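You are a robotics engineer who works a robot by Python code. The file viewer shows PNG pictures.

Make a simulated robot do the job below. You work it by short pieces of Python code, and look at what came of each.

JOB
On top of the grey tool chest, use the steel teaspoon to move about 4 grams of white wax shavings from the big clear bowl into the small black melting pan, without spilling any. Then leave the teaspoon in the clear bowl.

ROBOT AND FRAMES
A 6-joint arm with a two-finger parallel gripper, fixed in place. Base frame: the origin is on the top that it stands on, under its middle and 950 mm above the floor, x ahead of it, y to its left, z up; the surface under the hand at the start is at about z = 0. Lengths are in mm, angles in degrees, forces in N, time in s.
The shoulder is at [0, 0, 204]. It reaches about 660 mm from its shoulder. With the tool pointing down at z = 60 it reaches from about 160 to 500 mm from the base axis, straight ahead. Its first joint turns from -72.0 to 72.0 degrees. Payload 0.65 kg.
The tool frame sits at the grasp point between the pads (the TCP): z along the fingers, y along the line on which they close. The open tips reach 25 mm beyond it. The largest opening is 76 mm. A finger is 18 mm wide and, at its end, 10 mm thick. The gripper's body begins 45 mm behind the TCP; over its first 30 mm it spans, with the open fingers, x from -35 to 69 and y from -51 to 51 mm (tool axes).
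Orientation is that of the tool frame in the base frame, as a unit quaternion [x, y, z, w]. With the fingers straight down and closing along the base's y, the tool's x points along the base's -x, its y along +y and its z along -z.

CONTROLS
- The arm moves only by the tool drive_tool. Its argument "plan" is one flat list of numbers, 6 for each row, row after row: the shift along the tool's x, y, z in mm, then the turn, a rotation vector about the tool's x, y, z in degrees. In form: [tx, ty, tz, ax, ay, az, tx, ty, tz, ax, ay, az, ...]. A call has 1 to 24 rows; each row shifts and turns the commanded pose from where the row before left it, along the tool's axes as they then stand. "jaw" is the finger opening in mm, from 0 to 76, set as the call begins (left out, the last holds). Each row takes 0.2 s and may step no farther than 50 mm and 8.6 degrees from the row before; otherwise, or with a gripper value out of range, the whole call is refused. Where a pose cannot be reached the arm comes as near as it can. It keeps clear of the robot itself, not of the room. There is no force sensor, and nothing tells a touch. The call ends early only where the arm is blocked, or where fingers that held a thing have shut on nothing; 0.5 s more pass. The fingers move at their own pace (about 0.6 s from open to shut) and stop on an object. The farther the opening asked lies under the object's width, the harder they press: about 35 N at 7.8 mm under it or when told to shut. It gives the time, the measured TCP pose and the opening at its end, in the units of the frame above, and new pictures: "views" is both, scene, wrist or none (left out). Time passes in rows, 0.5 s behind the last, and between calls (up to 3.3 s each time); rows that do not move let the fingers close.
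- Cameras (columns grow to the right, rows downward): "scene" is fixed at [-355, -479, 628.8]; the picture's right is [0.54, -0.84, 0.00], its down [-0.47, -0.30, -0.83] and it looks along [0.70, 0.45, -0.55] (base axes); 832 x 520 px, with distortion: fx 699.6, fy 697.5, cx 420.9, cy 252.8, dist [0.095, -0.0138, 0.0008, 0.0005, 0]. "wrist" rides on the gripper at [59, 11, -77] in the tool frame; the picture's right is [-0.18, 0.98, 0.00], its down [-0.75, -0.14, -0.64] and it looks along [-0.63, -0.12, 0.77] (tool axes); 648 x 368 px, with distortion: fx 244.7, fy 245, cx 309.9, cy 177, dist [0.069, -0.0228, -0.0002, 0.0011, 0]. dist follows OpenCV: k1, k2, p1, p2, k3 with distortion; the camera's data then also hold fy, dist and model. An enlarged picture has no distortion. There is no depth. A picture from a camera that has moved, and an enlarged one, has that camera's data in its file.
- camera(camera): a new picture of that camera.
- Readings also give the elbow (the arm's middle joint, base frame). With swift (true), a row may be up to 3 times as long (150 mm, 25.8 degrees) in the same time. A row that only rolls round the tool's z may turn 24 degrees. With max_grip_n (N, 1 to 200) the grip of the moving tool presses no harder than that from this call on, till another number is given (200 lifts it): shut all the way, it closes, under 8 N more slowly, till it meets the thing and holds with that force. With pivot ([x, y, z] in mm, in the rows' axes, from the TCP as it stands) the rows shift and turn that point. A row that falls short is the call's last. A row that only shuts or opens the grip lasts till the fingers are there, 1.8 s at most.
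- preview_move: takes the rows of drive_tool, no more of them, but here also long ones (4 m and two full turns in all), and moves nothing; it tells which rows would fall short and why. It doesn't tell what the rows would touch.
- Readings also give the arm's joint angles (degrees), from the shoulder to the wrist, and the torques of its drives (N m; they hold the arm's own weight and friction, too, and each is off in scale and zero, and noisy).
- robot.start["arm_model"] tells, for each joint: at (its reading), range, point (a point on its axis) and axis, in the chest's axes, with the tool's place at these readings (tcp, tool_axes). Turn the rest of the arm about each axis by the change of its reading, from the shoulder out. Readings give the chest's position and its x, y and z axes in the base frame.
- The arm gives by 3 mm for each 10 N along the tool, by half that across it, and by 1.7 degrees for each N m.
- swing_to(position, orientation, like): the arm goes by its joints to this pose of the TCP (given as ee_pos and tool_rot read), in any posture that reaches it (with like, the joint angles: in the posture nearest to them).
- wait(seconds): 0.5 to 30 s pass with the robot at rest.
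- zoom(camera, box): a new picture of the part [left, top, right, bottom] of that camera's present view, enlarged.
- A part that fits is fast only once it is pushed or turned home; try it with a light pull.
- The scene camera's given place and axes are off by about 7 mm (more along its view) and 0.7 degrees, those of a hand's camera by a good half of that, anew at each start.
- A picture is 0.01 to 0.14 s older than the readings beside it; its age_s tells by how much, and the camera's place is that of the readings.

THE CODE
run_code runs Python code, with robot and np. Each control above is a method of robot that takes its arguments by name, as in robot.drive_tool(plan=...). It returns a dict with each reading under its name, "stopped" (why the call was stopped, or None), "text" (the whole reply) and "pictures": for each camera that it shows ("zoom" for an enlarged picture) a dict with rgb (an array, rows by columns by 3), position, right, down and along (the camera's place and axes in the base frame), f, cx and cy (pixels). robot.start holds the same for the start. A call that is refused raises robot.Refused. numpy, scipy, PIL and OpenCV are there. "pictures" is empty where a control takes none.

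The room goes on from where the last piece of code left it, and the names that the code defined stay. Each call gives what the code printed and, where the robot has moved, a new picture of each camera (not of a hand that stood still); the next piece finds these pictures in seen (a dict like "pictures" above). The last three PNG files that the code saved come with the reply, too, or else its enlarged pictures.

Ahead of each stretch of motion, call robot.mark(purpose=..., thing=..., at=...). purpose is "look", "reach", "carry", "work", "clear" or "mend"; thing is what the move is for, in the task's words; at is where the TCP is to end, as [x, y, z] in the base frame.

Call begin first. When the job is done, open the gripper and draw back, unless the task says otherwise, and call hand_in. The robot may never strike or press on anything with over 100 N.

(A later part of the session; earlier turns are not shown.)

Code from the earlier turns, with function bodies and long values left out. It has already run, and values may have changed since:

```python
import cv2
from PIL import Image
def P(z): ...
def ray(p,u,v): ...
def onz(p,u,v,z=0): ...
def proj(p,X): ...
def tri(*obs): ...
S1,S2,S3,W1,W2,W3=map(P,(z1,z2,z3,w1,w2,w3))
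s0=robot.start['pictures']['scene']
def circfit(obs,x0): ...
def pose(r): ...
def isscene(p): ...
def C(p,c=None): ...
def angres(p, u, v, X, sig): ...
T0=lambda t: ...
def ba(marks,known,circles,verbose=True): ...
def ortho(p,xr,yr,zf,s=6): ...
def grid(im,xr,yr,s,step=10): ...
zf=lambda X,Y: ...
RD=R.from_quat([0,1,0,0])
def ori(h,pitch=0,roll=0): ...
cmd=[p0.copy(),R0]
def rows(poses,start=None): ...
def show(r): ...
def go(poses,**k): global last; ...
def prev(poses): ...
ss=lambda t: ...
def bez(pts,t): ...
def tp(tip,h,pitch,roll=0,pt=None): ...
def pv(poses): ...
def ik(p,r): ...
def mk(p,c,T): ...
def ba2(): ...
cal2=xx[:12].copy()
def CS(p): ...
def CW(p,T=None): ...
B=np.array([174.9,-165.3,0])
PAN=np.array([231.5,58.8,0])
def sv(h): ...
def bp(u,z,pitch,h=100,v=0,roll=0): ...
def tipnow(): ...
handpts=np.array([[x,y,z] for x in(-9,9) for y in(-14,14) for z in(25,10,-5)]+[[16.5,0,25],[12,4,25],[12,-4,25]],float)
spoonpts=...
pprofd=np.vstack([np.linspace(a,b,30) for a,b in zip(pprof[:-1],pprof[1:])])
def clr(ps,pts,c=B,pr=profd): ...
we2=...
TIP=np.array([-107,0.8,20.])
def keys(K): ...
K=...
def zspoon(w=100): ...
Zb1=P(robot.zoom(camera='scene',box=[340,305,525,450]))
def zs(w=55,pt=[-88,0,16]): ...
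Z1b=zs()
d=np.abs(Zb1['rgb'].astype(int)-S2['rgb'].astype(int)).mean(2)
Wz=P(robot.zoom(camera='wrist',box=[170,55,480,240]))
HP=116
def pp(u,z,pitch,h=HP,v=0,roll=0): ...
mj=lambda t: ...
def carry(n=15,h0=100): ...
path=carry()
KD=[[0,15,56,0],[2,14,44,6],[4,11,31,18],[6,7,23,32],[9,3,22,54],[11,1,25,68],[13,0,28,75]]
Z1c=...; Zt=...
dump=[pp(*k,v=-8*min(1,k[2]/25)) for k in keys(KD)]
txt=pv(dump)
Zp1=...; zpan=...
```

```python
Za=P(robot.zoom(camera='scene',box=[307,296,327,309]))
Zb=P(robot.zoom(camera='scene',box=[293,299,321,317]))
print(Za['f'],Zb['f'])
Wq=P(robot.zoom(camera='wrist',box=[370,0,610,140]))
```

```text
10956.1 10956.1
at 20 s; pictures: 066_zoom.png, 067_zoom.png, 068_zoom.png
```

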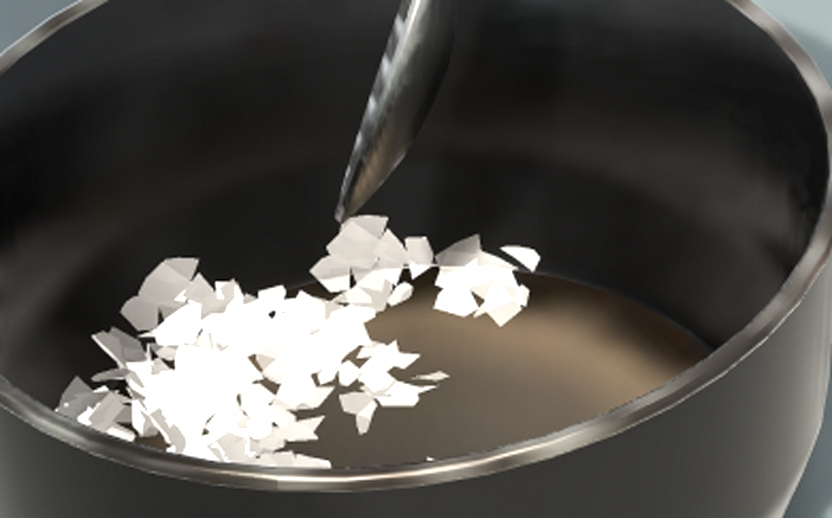

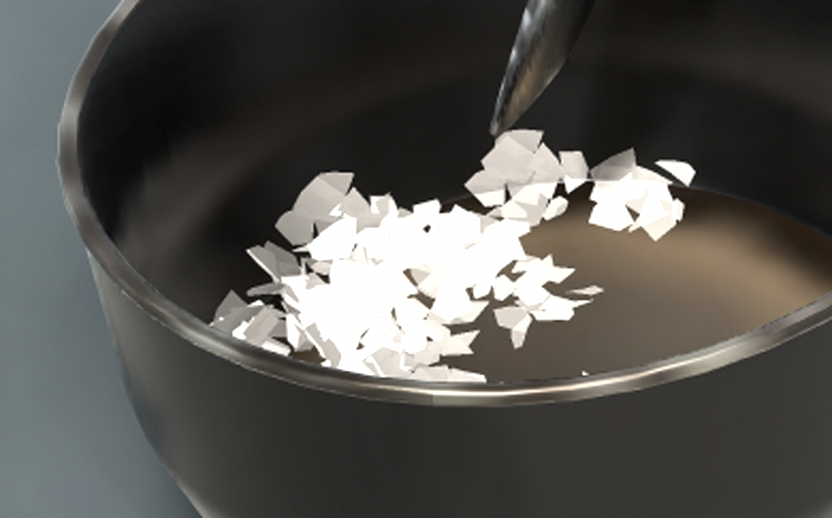

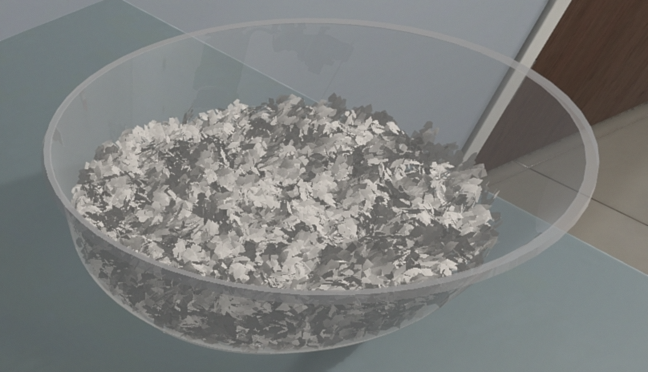

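```python
cal=cal2.copy()
def topview(p,z=6,s=8):
    xr,yr=(190,274),(17,101)
    im=ortho(p,xr,yr,lambda X,Y:z,s);m=(im.min(2)>150)
    yy,xx_=np.meshgrid(np.arange(im.shape[1])/s+yr[0],np.arange(im.shape[0])/s+xr[0])
    m&=np.hypot(xx_-PAN[0],yy-PAN[1])<40
    mc=cv2.morphologyEx(m.astype(np.uint8),cv2.MORPH_CLOSE,cv2.getStructuringElement(cv2.MORPH_ELLIPSE,(17,17)))
    print('white',m.sum()/s/s,'closed',mc.sum()/s/s,'eroded',cv2.erode(mc,cv2.getStructuringElement(cv2.MORPH_ELLIPSE,(25,25))).sum()/s/s)
    im=grid(im,xr,yr,s);cv2.circle(im,(int((PAN[1]-yr[0])*s),int((PAN[0]-xr[0])*s)),31*s,(0,255,0),1);return im
Image.fromarray(topview(Zp1)).save('a.png')
Image.fromarray(Zp1['rgb'][180:360,210:520]).resize((1240,720),Image.LANCZOS).save('b.png')
Image.fromarray(Z1c['rgb'][120:430,150:700]).resize((1320,744),Image.LANCZOS).save('c.png')
```

```text
white 654.859375 closed 758.21875 eroded 453.03125
at 20 s; pictures: a.png, b.png, c.png
```

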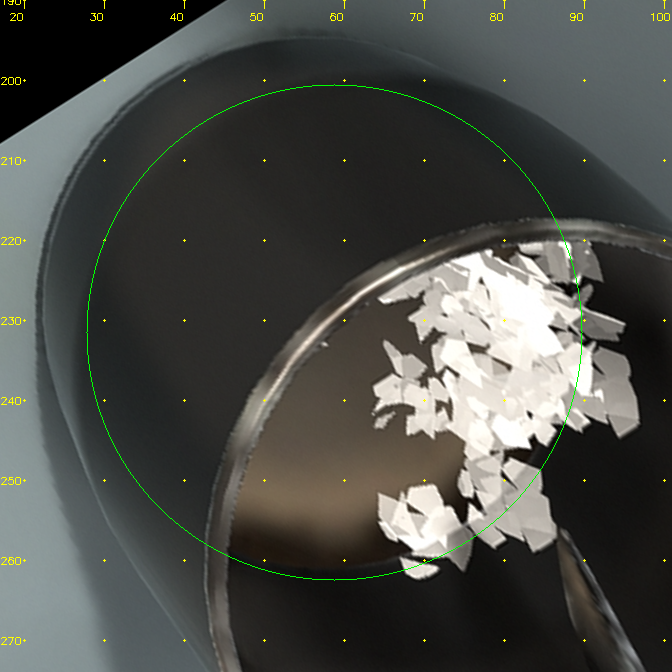

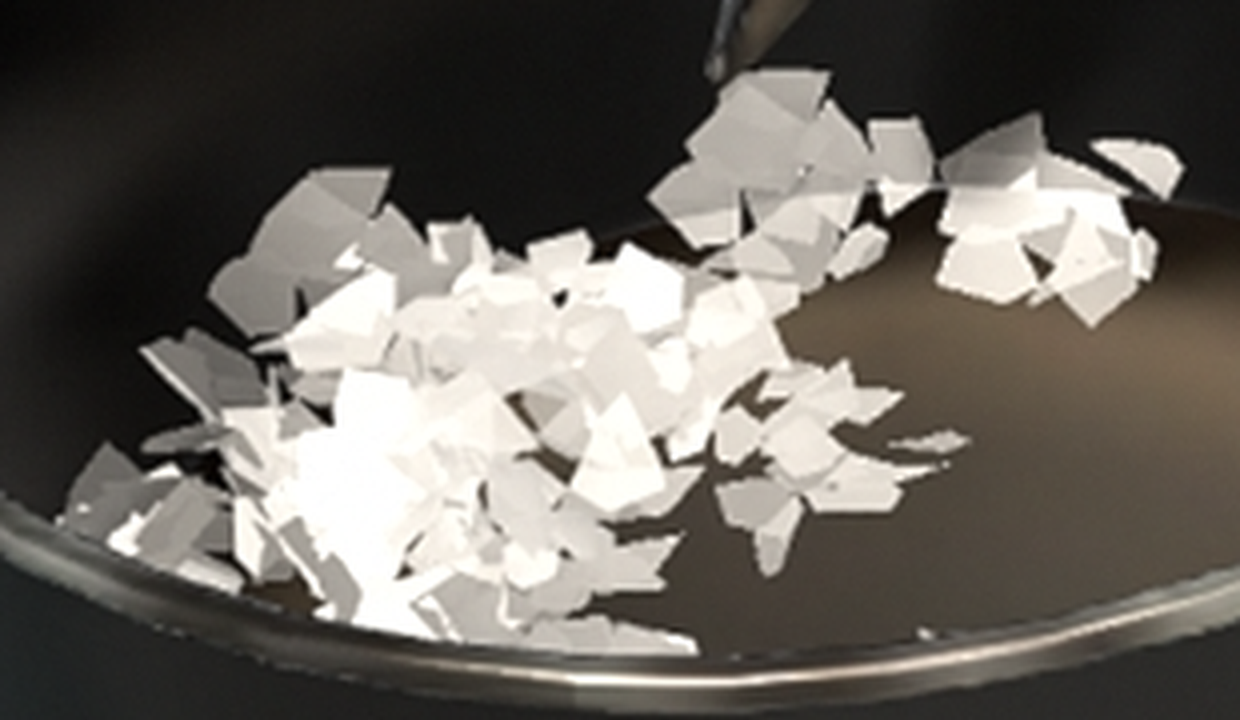

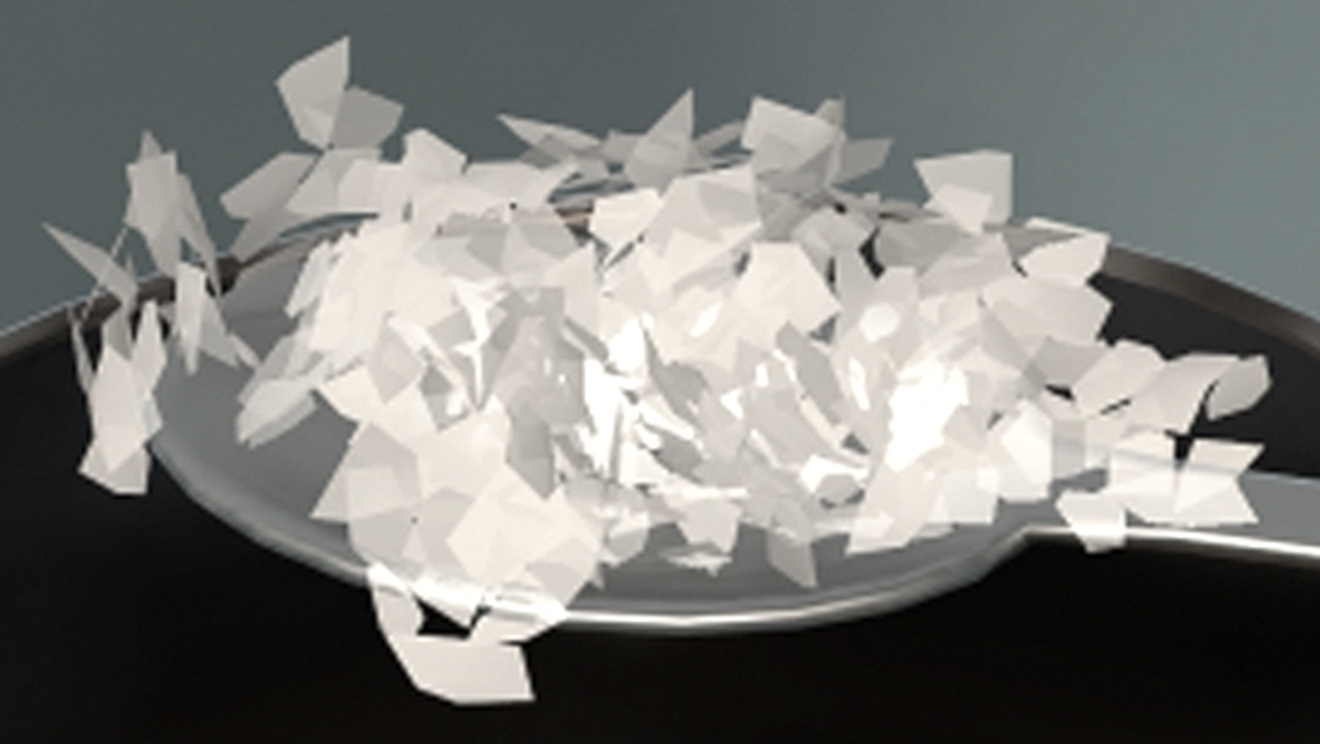

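```python
def back(h,n=13,v=0):
    t0=tipnow();t1=B-12*sv(h)+v*sv(h+90)+[0,0,48];h0,pi0,_=(cmd[1]*RD.inv()).as_euler('ZYX',degrees=True)
    out=[]
    for t in np.arange(1,n+1)/n:
        k=ss(t);out.append(tp(bez([t0,t0+[0,-5,95],t1+[10,50,75],t1],k),h0+(h-h0)*k,pi0+(40-pi0)*ss(min(1,t*1.25))))
    return out
H2=112
pb=back(H2);sc2=[bp(*k,h=H2) for k in keys(K)]
print([(round(clr(p,spoonpts)),round(clr(p,spoonpts,PAN,pprofd))) for p in pb],rows(pb)[:,:3].__abs__().max())
print(min(clr(p,handpts) for p in sc2),min(clr(p,spoonpts) for p in sc2))
txt=pv(pb+sc2[1::2]);print(txt)
if 'every' in txt and min(clr(p,spoonpts) for p in pb)>12:
    robot.mark(purpose='carry',thing='empty teaspoon back to the big clear bowl',at=pb[-1][0].tolist())
    go(pb)
    e=np.array(last['ee_pos'])-cmd[0]
    if np.linalg.norm(e)<4 and not last['stopped']:
        cmd[0]=cmd[0]+.4*e
        robot.mark(purpose='work',thing='scoop white wax shavings from the big clear bowl with the teaspoon',at=sc2[-1][0].tolist())
        go(sc2)
        Z2=zspoon();Z2b=zs();print(proj(CS(Z2b),cmd[0]+cmd[1].apply([TIP,[-73,0,20]])))
```

```text
[(139, 24), (137, 33), (129, 40), (116, 46), (96, 56), (73, 75), (49, 101), (38, 129), (48, 155), (61, 175), (49, 188), (38, 196), (33, 198)] 32.65478157992233
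6.050769933975894 11.871671611412387
every row is in reach
t 23.3 pos [ 206.2 -240.4  132.4] hpr [112.1  40.2  -0.2] open 6.6 stopped None 
  J [40.5, -6.0, 0.0, 136.3, -21.1, 55.0, -145.9] T [-0.37, -3.39, -0.19, -3.56, -0.24, -0.32, 0.06] err [ 0.2 -0.2  0.3]
t 28.1 pos [ 198.8 -216.9   94.2] hpr [112.    0.2  -0.1] open 6.6 stopped None 
  J [47.6, 14.1, 0.0, 133.6, -0.1, 89.8, -159.7] T [0.2, -4.73, -0.17, -2.85, -0.01, -0.09, 0.01] err [ 2.6 -0.9  0.2]
[[174.5 275.2]
 [607.3 321.7]]
at 28 s; pictures: scene, wrist, 072_zoom.png, 073_zoom.png
```

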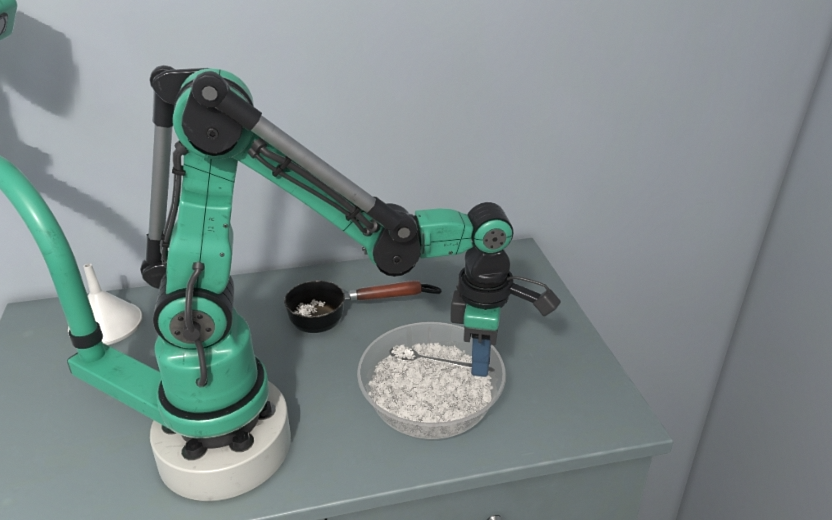

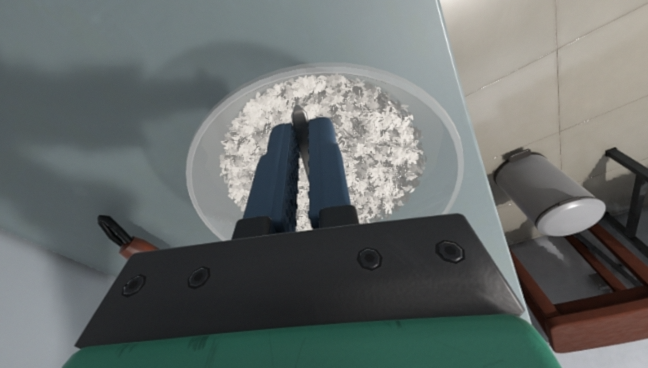

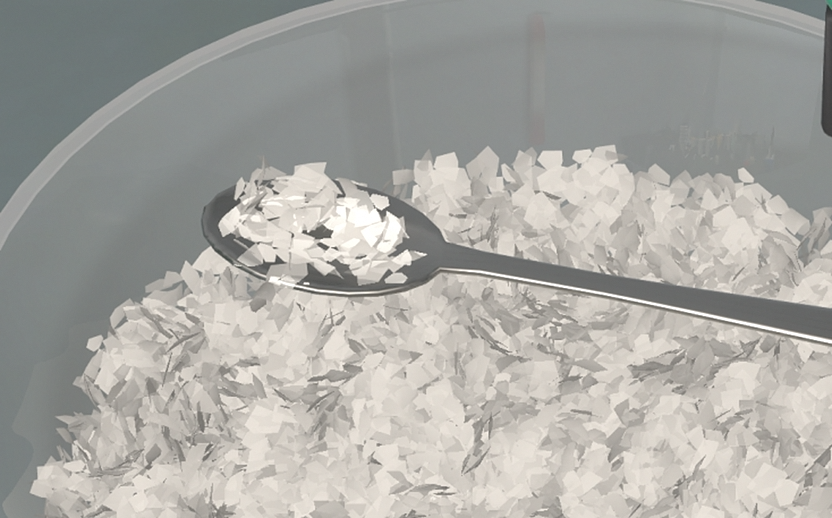

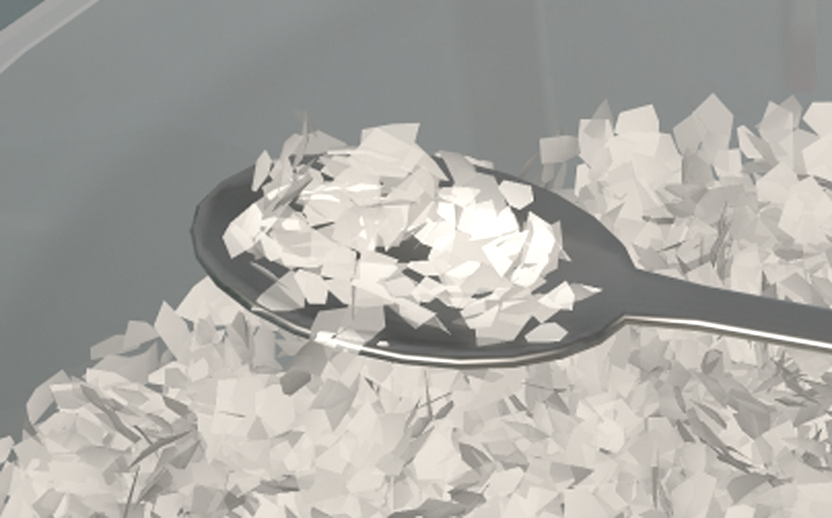

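```python
Zb2=P(robot.zoom(camera='scene',box=[340,305,525,450]))
d=np.abs(Zb2['rgb'].astype(int)-Zb1['rgb'].astype(int)).mean(2)
Image.fromarray(Zb2['rgb']).save('a.png')
Image.fromarray(np.clip(d*5,0,255).astype(np.uint8)).save('b.png')
g2=P(robot.zoom(camera='wrist',box=[235,85,385,185]))
Image.fromarray(np.hstack([P(we2)['rgb'],g2['rgb']])).save('c.png')
```

```text
at 28 s; pictures: a.png, b.png, c.png
```

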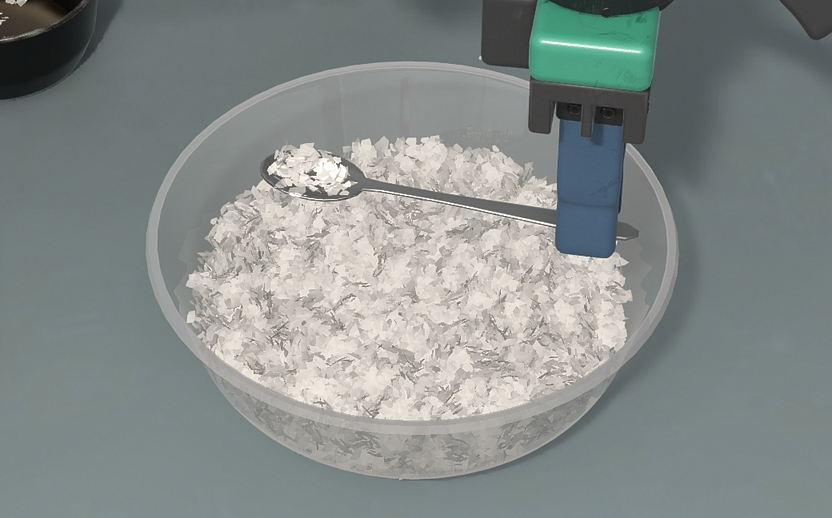

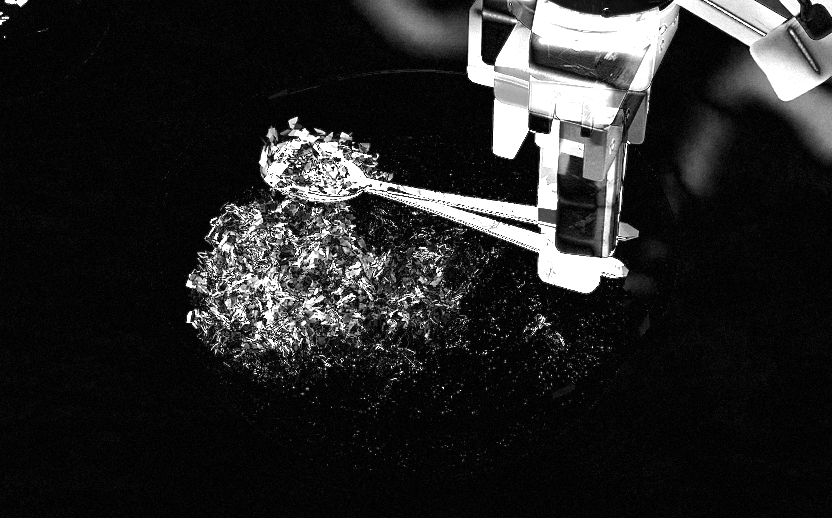

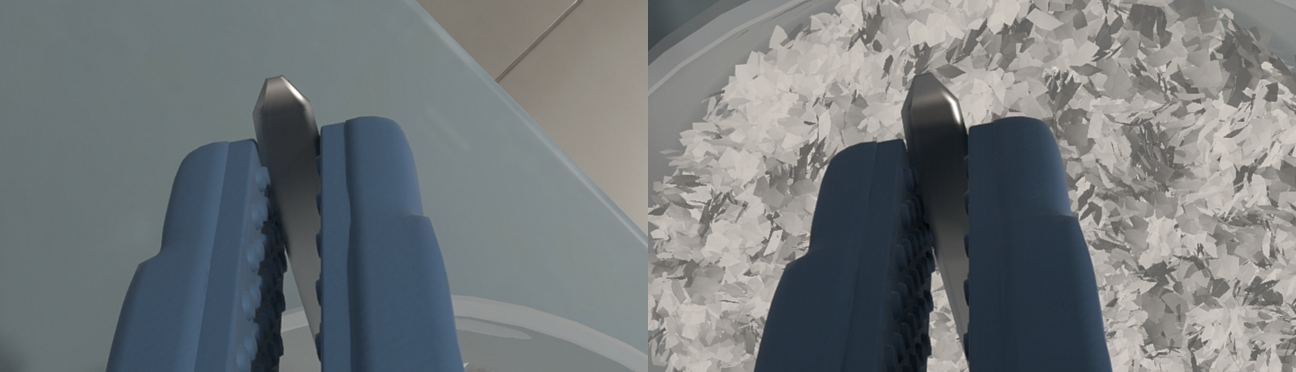

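```python
print(proj(CS(Zb2),cmd[0]+cmd[1].apply([TIP,[-73,0,20],[16.5,0,23.5]])))
cmd[0]=cmd[0]+[1.5,-.6,.2];TIP=np.array([-106.7,0.5,18.5])
KD=[[0,15,56,0],[2,14,44,6],[4,9,32,18],[6,1,24,32],[9,-7,24,54],[11,-7,26,68],[13,-6,28,75]]
def deliver(h0,v=-12,KD=KD):
    path=carry(15,h0)
    dump=[pp(*k,v=v*min(1,k[2]/30)) for k in keys(KD)]
    print(min(clr(p,handpts) for p in path),min(clr(p,spoonpts) for p in path),min(clr(p,spoonpts,PAN,pprofd) for p in path+dump))
    txt=pv(path[::2]+dump);print(txt);assert 'every' in txt
    robot.mark(purpose='carry',thing='spoonful of wax shavings to the small black melting pan',at=path[-1][0].tolist())
    go(path);a=zs()
    e=np.array(last['ee_pos'])-cmd[0];assert np.linalg.norm(e)<4.5 and not last['stopped']
    cmd[0]=cmd[0]+.4*e
    robot.mark(purpose='work',thing='tip the wax shavings into the small black melting pan',at=dump[-1][0].tolist())
    go(dump);b=zpan()
    return a,b
Z2c,Zp2=deliver(H2)
Image.fromarray(Z2c['rgb']).save('a.png');Image.fromarray(Zp2['rgb']).save('b.png');Image.fromarray(topview(Zp2)).save('c.png')
```

```text
[[255.8 179.2]
 [359.  190.3]
 [634.7 232.7]]
10.0788723507909 13.41550157546128 8.519413925158442
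every row is in reach
t 31.4 pos [272.6 -23.7  74.2] hpr [116.2   0.2  -0.4] open 6.6 stopped None 
  J [4.9, 14.2, 0.0, 142.0, 0.0, 89.6, -121.1] T [0.18, -4.41, -0.12, -2.86, 0.04, -0.01, 0.03] err [ 0.5 -0.3 -0.3]
t 34.5 pos [247.5  49.3 135.9] hpr [115.6  75.   -0.7] open 6.6 stopped None 
  J [-47.8, 33.3, 0.0, 164.9, -74.0, 110.7, -84.0] T [-0.22, -5.0, -0.15, -1.35, -0.6, 0.13, 0.06] err [-2.1 -0.8  0. ]
white 1008.671875 closed 1132.75 eroded 851.984375
at 35 s; pictures: scene, wrist, a.png, b.png, c.png
```

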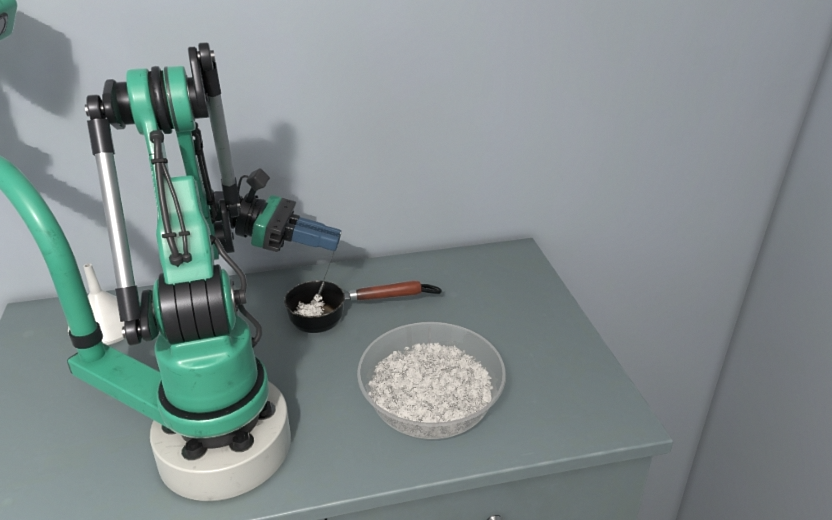

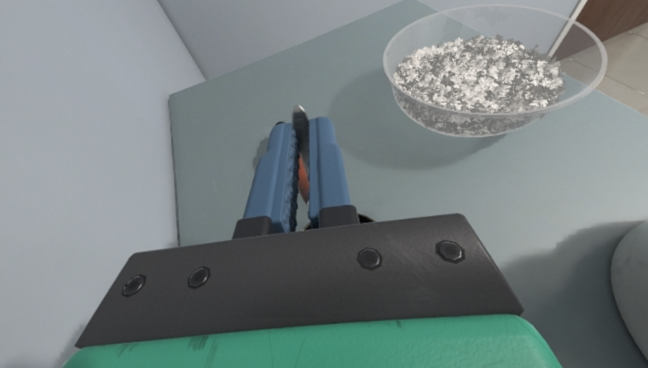

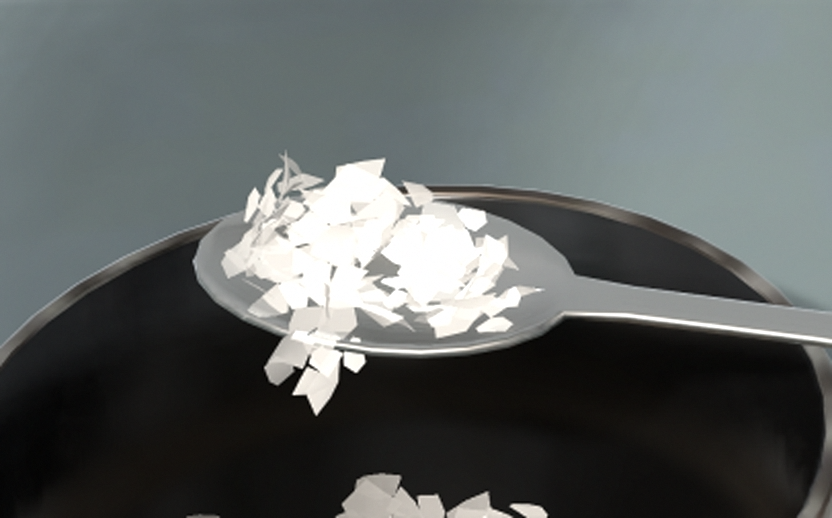

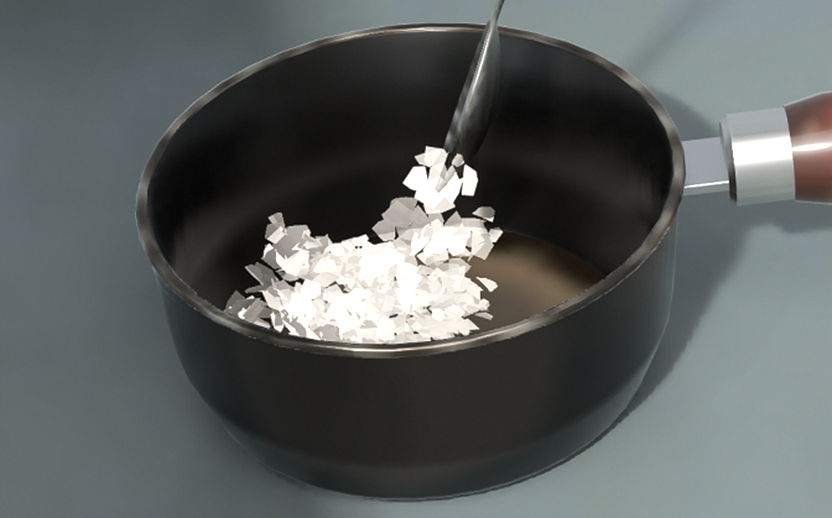

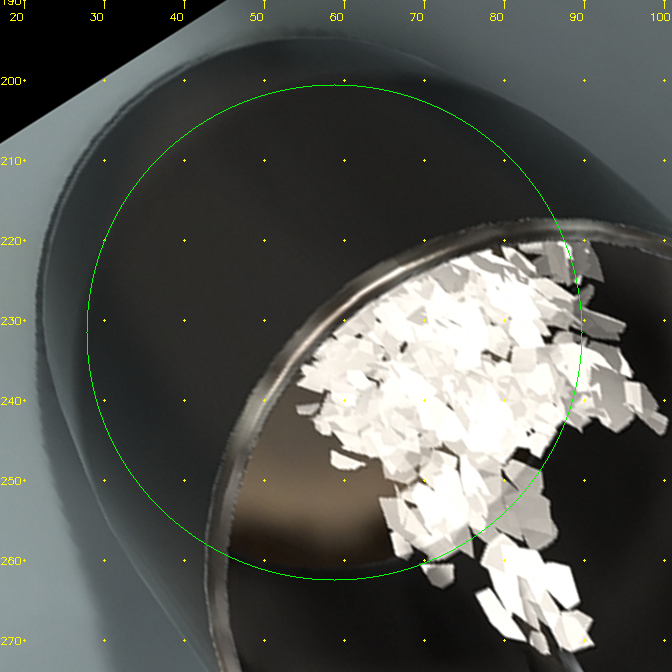

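```python
Zp2b=zpan();Zx=P(robot.zoom(camera='scene',box=[305,288,330,304]));print(robot.camera(camera='scene')['clock'])
Zt2=P(robot.zoom(camera='scene',box=[270,280,450,392]))
```

```text
Traceback (most recent call last):
  File "code31", line 2, in <module>
    Zp2b=zpan();Zx=P(robot.zoom(camera='scene',box=[305,288,330,304]));print(robot.camera(camera='scene')['clock'])
                                                                             ~~~~~~~~~~~~~~~~~~~~~~~~~~~~^^^^^^^^^
KeyError: 'clock'
at 35 s; pictures: 083_zoom.png, 084_zoom.png
```

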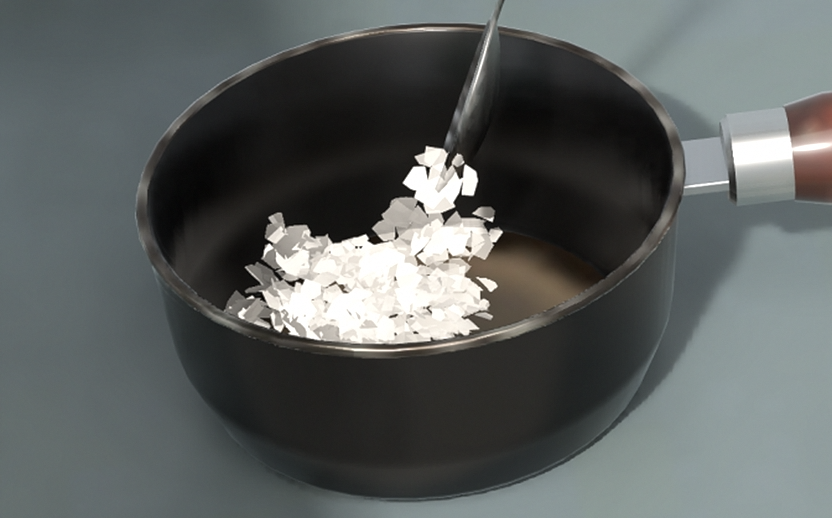

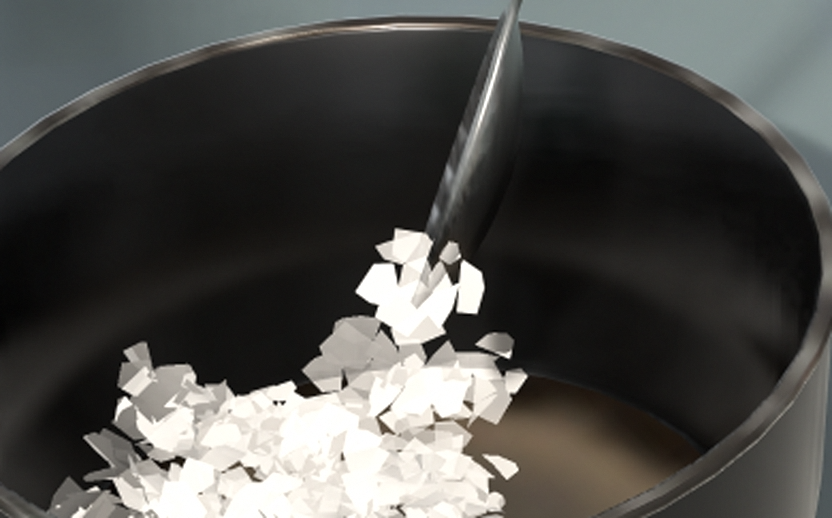

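```python
def totool(p,T):
    q=dict(CS(p));t,r=T
    q['position']=r.inv().apply(q['position']-t)
    for k in('right','down','along'): q[k]=r.inv().apply(q[k])
    return q
Ta=pp(15,56,0);Tb=(cmd[0]+[-1.2,-.5,0],cmd[1])
print(tri((totool(Z2c,Ta),315,360),(totool(Zx,Tb),420,285)))
print('neck',tri((totool(Z2c,Ta),570,296),(totool(Zp2,Tb),493,18)))
print(proj(totool(Zx,Tb),[TIP,[-96,13,19]]),proj(totool(Z2c,Ta),[TIP,[-96,13,19],[-73,0,19.5]]))
Zt2=P(robot.zoom(camera='scene',box=[270,280,450,392]))
```

```text
(array([-92.9,  17. ,  15. ]), [0.2, 0.2])
neck (array([-72.4,   2.7,  16.2]), [0.8, 0.8])
[[472.5 301.4]
 [468.1 297.3]] [[215.5 270.7]
 [297.8 364.3]
 [579.2 300.7]]
at 35 s; pictures: 086_zoom.png
```

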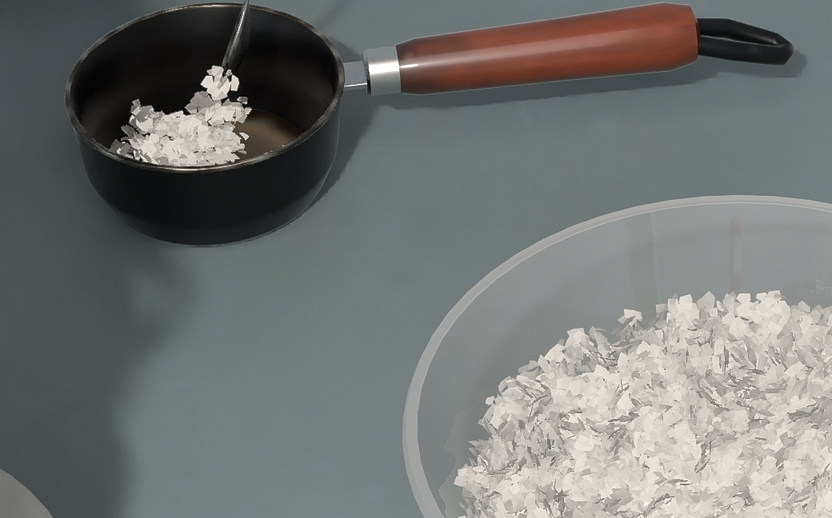

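```python
cmd[0]=cmd[0]+[-1.2,-.5,0];TIP=np.array([-106.5,1,17.])
K3=[[0,-12,48,40],[2,-3,32,40],[5,13,19,36],[8,30,16,29],[11,45,17,20],[13,52,21,15],[15,55,28,10],[17,56,36,6],[19,56,45,3],[21,55,56,2],[24,52,76,2]]
def scoop(h,K=K3):
    pb=back(h,14);sc=[bp(*k,h=h) for k in keys(K)]
    print(min(clr(p,spoonpts) for p in pb),min(clr(p,spoonpts,PAN,pprofd) for p in pb),min(clr(p,handpts) for p in sc),min(clr(p,spoonpts) for p in sc),min((p[0]+p[1].apply(handpts))[:,2].min() for p in sc))
    txt=pv(pb[1::2]+sc[1::2]);print(txt);assert 'every' in txt and min(clr(p,spoonpts) for p in pb)>12 and min(clr(p,handpts) for p in sc)>4
    robot.mark(purpose='carry',thing='empty teaspoon back to the big clear bowl',at=pb[-1][0].tolist())
    go(pb);a=zs()
    e=np.array(last['ee_pos'])-cmd[0];assert np.linalg.norm(e)<4.5 and not last['stopped']
    cmd[0]=cmd[0]+.4*e
    robot.mark(purpose='work',thing='scoop white wax shavings from the big clear bowl with the teaspoon',at=sc[-1][0].tolist())
    go(sc);b=zs();print(proj(CS(b),cmd[0]+cmd[1].apply([TIP,[-73,0,18]])))
    return a,b
Z3a,Z3b=scoop(88)
Zt3=P(robot.zoom(camera='scene',box=[270,280,450,392]))
```

```text
30.52773614341551 19.19274432266235 4.912315744425159 10.410527684280643 37.052235298428045
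every row is in reach
t 37.7 pos [ 172.  -246.3  128.3] hpr [88.1 40.3 -0.4] open 6.6 stopped None 
  J [38.4, -2.9, 0.0, 137.9, -34.0, 67.0, -119.6] T [-0.26, -2.7, -0.1, -3.05, -0.36, -0.16, 0.06] err [-1.   1.6 -1.2]
t 43.0 pos [ 174.1 -220.3   96.9] hpr [88.1  2.  -0.3] open 6.6 stopped None 
  J [50.7, 9.1, 0.0, 134.1, -1.1, 88.3, -138.9] T [0.37, -4.5, -0.11, -2.94, -0.05, -0.07, -0.02] err [ 0.1 -1.2  0.2]
[[217.4 194.6]
 [575.6 347. ]]
at 43 s; pictures: scene, wrist, 089_zoom.png, 091_zoom.png, 092_zoom.png
```

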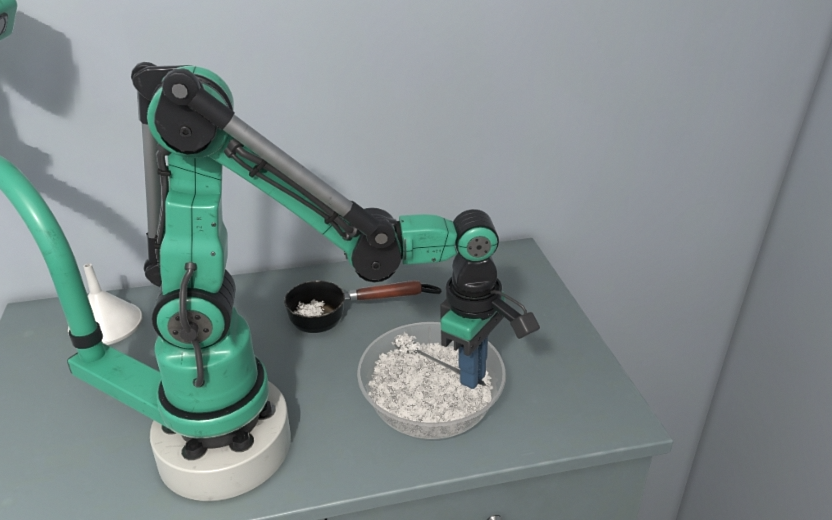

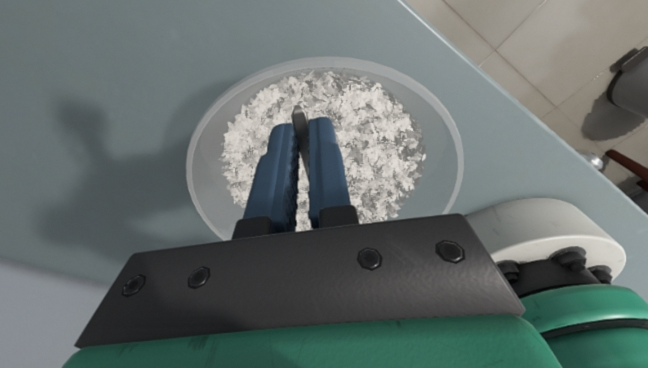

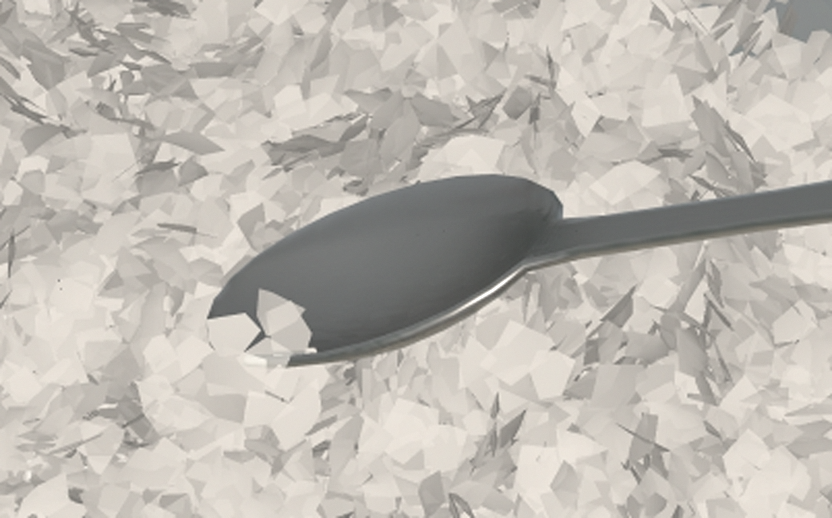

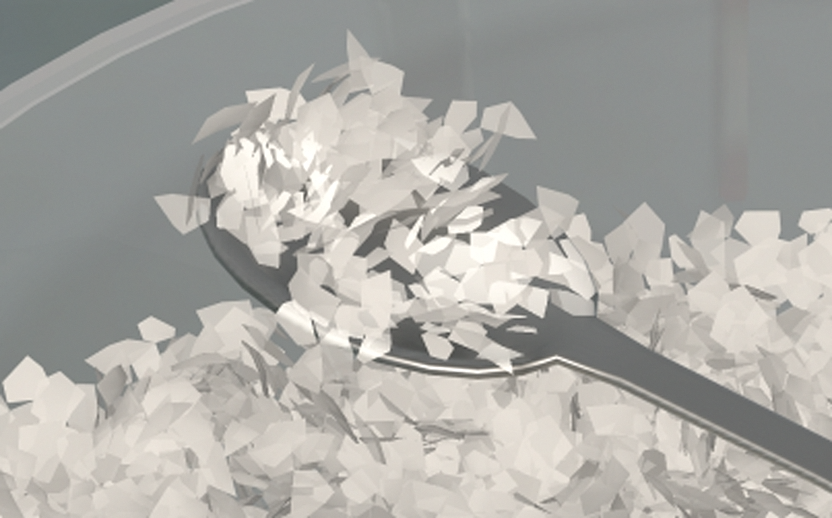

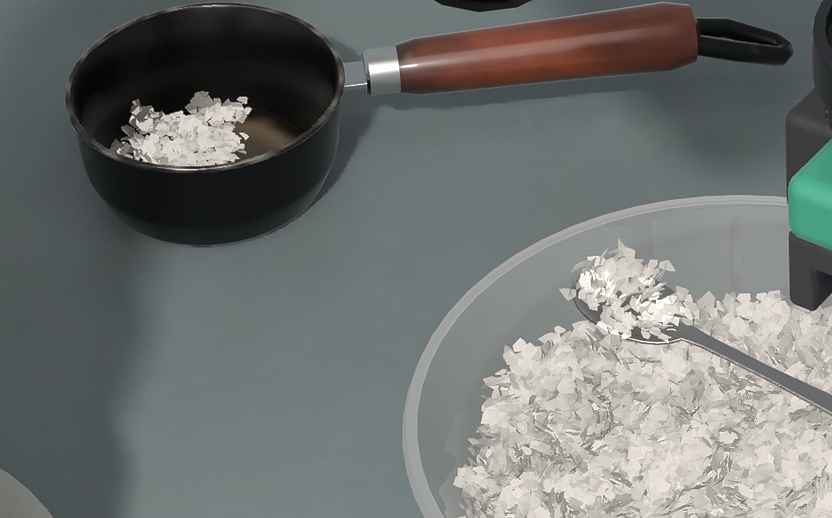

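```python
def carry(n=15,h0=100):
    n=17
    t0=tipnow();t1=PAN+15*sv(HP)+[0,0,56];h0,pi0,_=(cmd[1]*RD.inv()).as_euler('ZYX',degrees=True)
    return [tp(bez([t0,t0+(t1-t0)*[.4,.4,0]+[0,0,6],t0+(t1-t0)*[.85,.85,0]+[0,0,6],t1],ss(t)),h0+(HP-h0)*ss(t),pi0*(1-ss(t))) for t in np.arange(1,n+1)/n]
KD3=[[0,15,56,0],[2,14,46,6],[4,9,34,18],[6,1,26,32],[9,-9,25,54],[11,-10,27,68],[13,-10,29,76]]
Z3c,Zp3=deliver(88,-12,KD3)
Image.fromarray(Z3c['rgb']).save('a.png');Image.fromarray(Zp3['rgb']).save('b.png');Image.fromarray(topview(Zp3)).save('c.png')
```

```text
9.82710880749454 10.949039940075567 8.59031779610152
every row is in reach
t 46.9 pos [273.1 -23.6  72.8] hpr [116.1   0.3  -0. ] open 6.6 stopped None 
  J [4.6, 14.8, 0.0, 142.2, -0.2, 89.9, -120.8] T [-0.19, -4.69, -0.1, -3.05, 0.0, -0.05, 0.06] err [ 0.6 -0.6 -0.2]
t 49.9 pos [251.   47.  135.2] hpr [115.1  75.9  -1.2] open 6.6 stopped None 
  J [-46.8, 33.8, 0.0, 165.0, -75.0, 109.8, -84.5] T [0.36, -5.0, -0.13, -1.68, -0.46, 0.02, 0.03] err [-0.6 -0.2 -1.2]
white 1247.125 closed 1410.6875 eroded 1088.046875
at 50 s; pictures: scene, wrist, a.png, b.png, c.png
```

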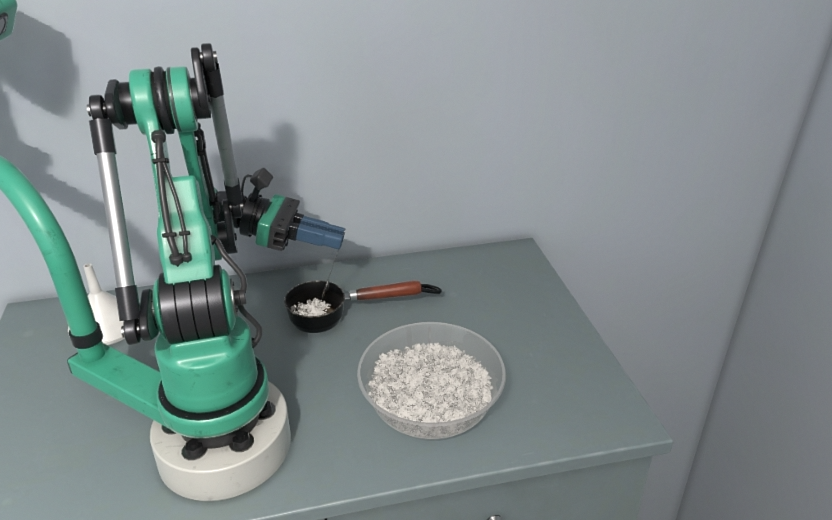

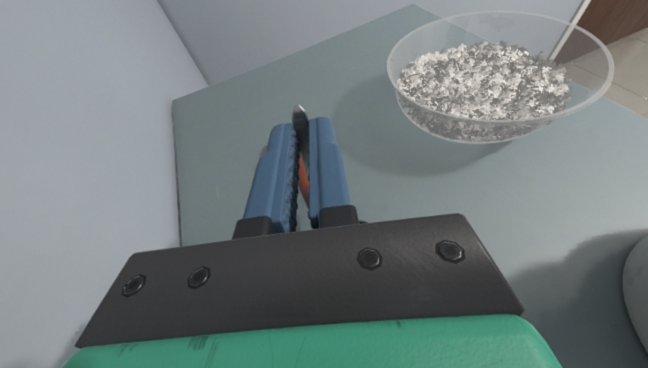

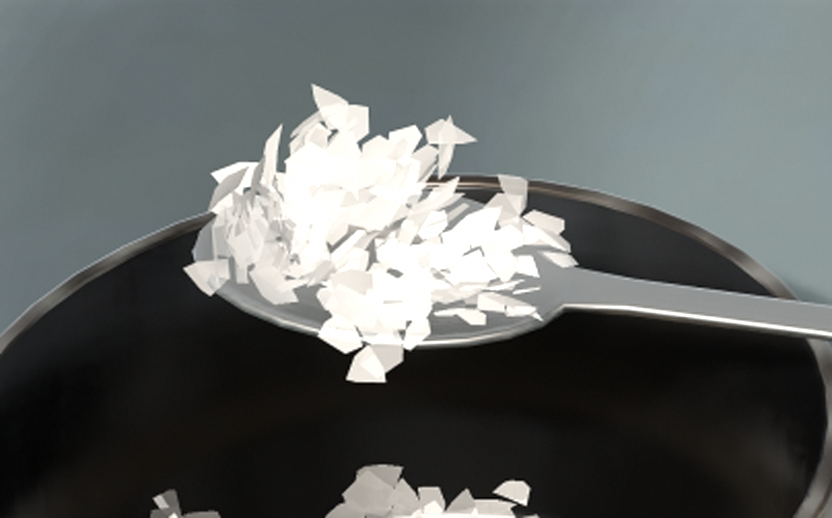

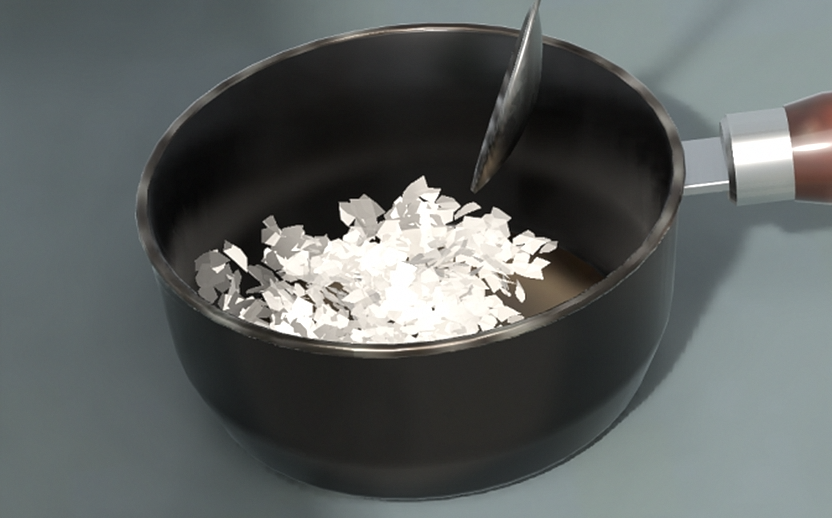

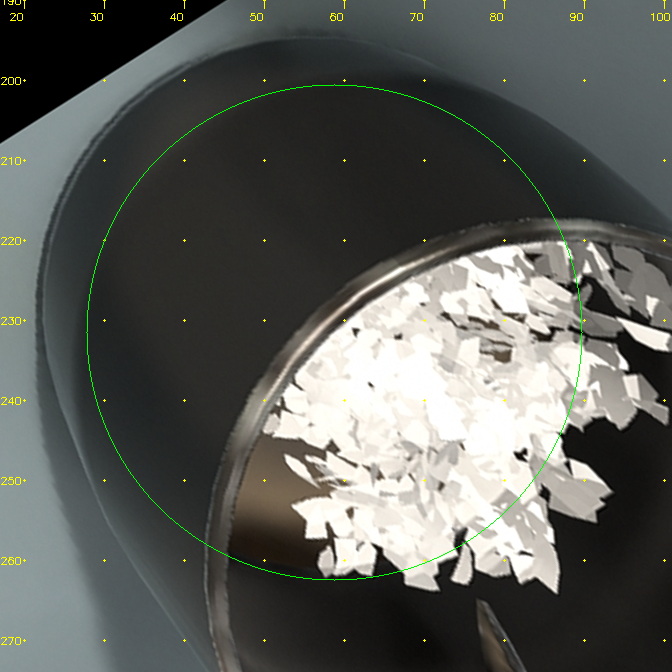

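```python
def enh(p,box,lo=110,hi=255,s=2.6):
    a=p['rgb'][box[1]:box[3],box[0]:box[2]].astype(float)[...,2]
    a=cv2.resize(a,None,fx=s,fy=s,interpolation=cv2.INTER_CUBIC)
    a=a+1.2*(a-cv2.GaussianBlur(a,(0,0),10))
    return np.clip((a-lo)/(hi-lo)*255,0,255).astype(np.uint8)
Image.fromarray(enh(Z2b,[170,90,660,400],70,270)).save('a.png')
Image.fromarray(enh(Z2c,[170,130,620,430],120,285)).save('b.png')
Image.fromarray(enh(Z3b,[140,20,640,400],70,270)).save('c.png')
```

```text
at 50 s; pictures: a.png, b.png, c.png
```

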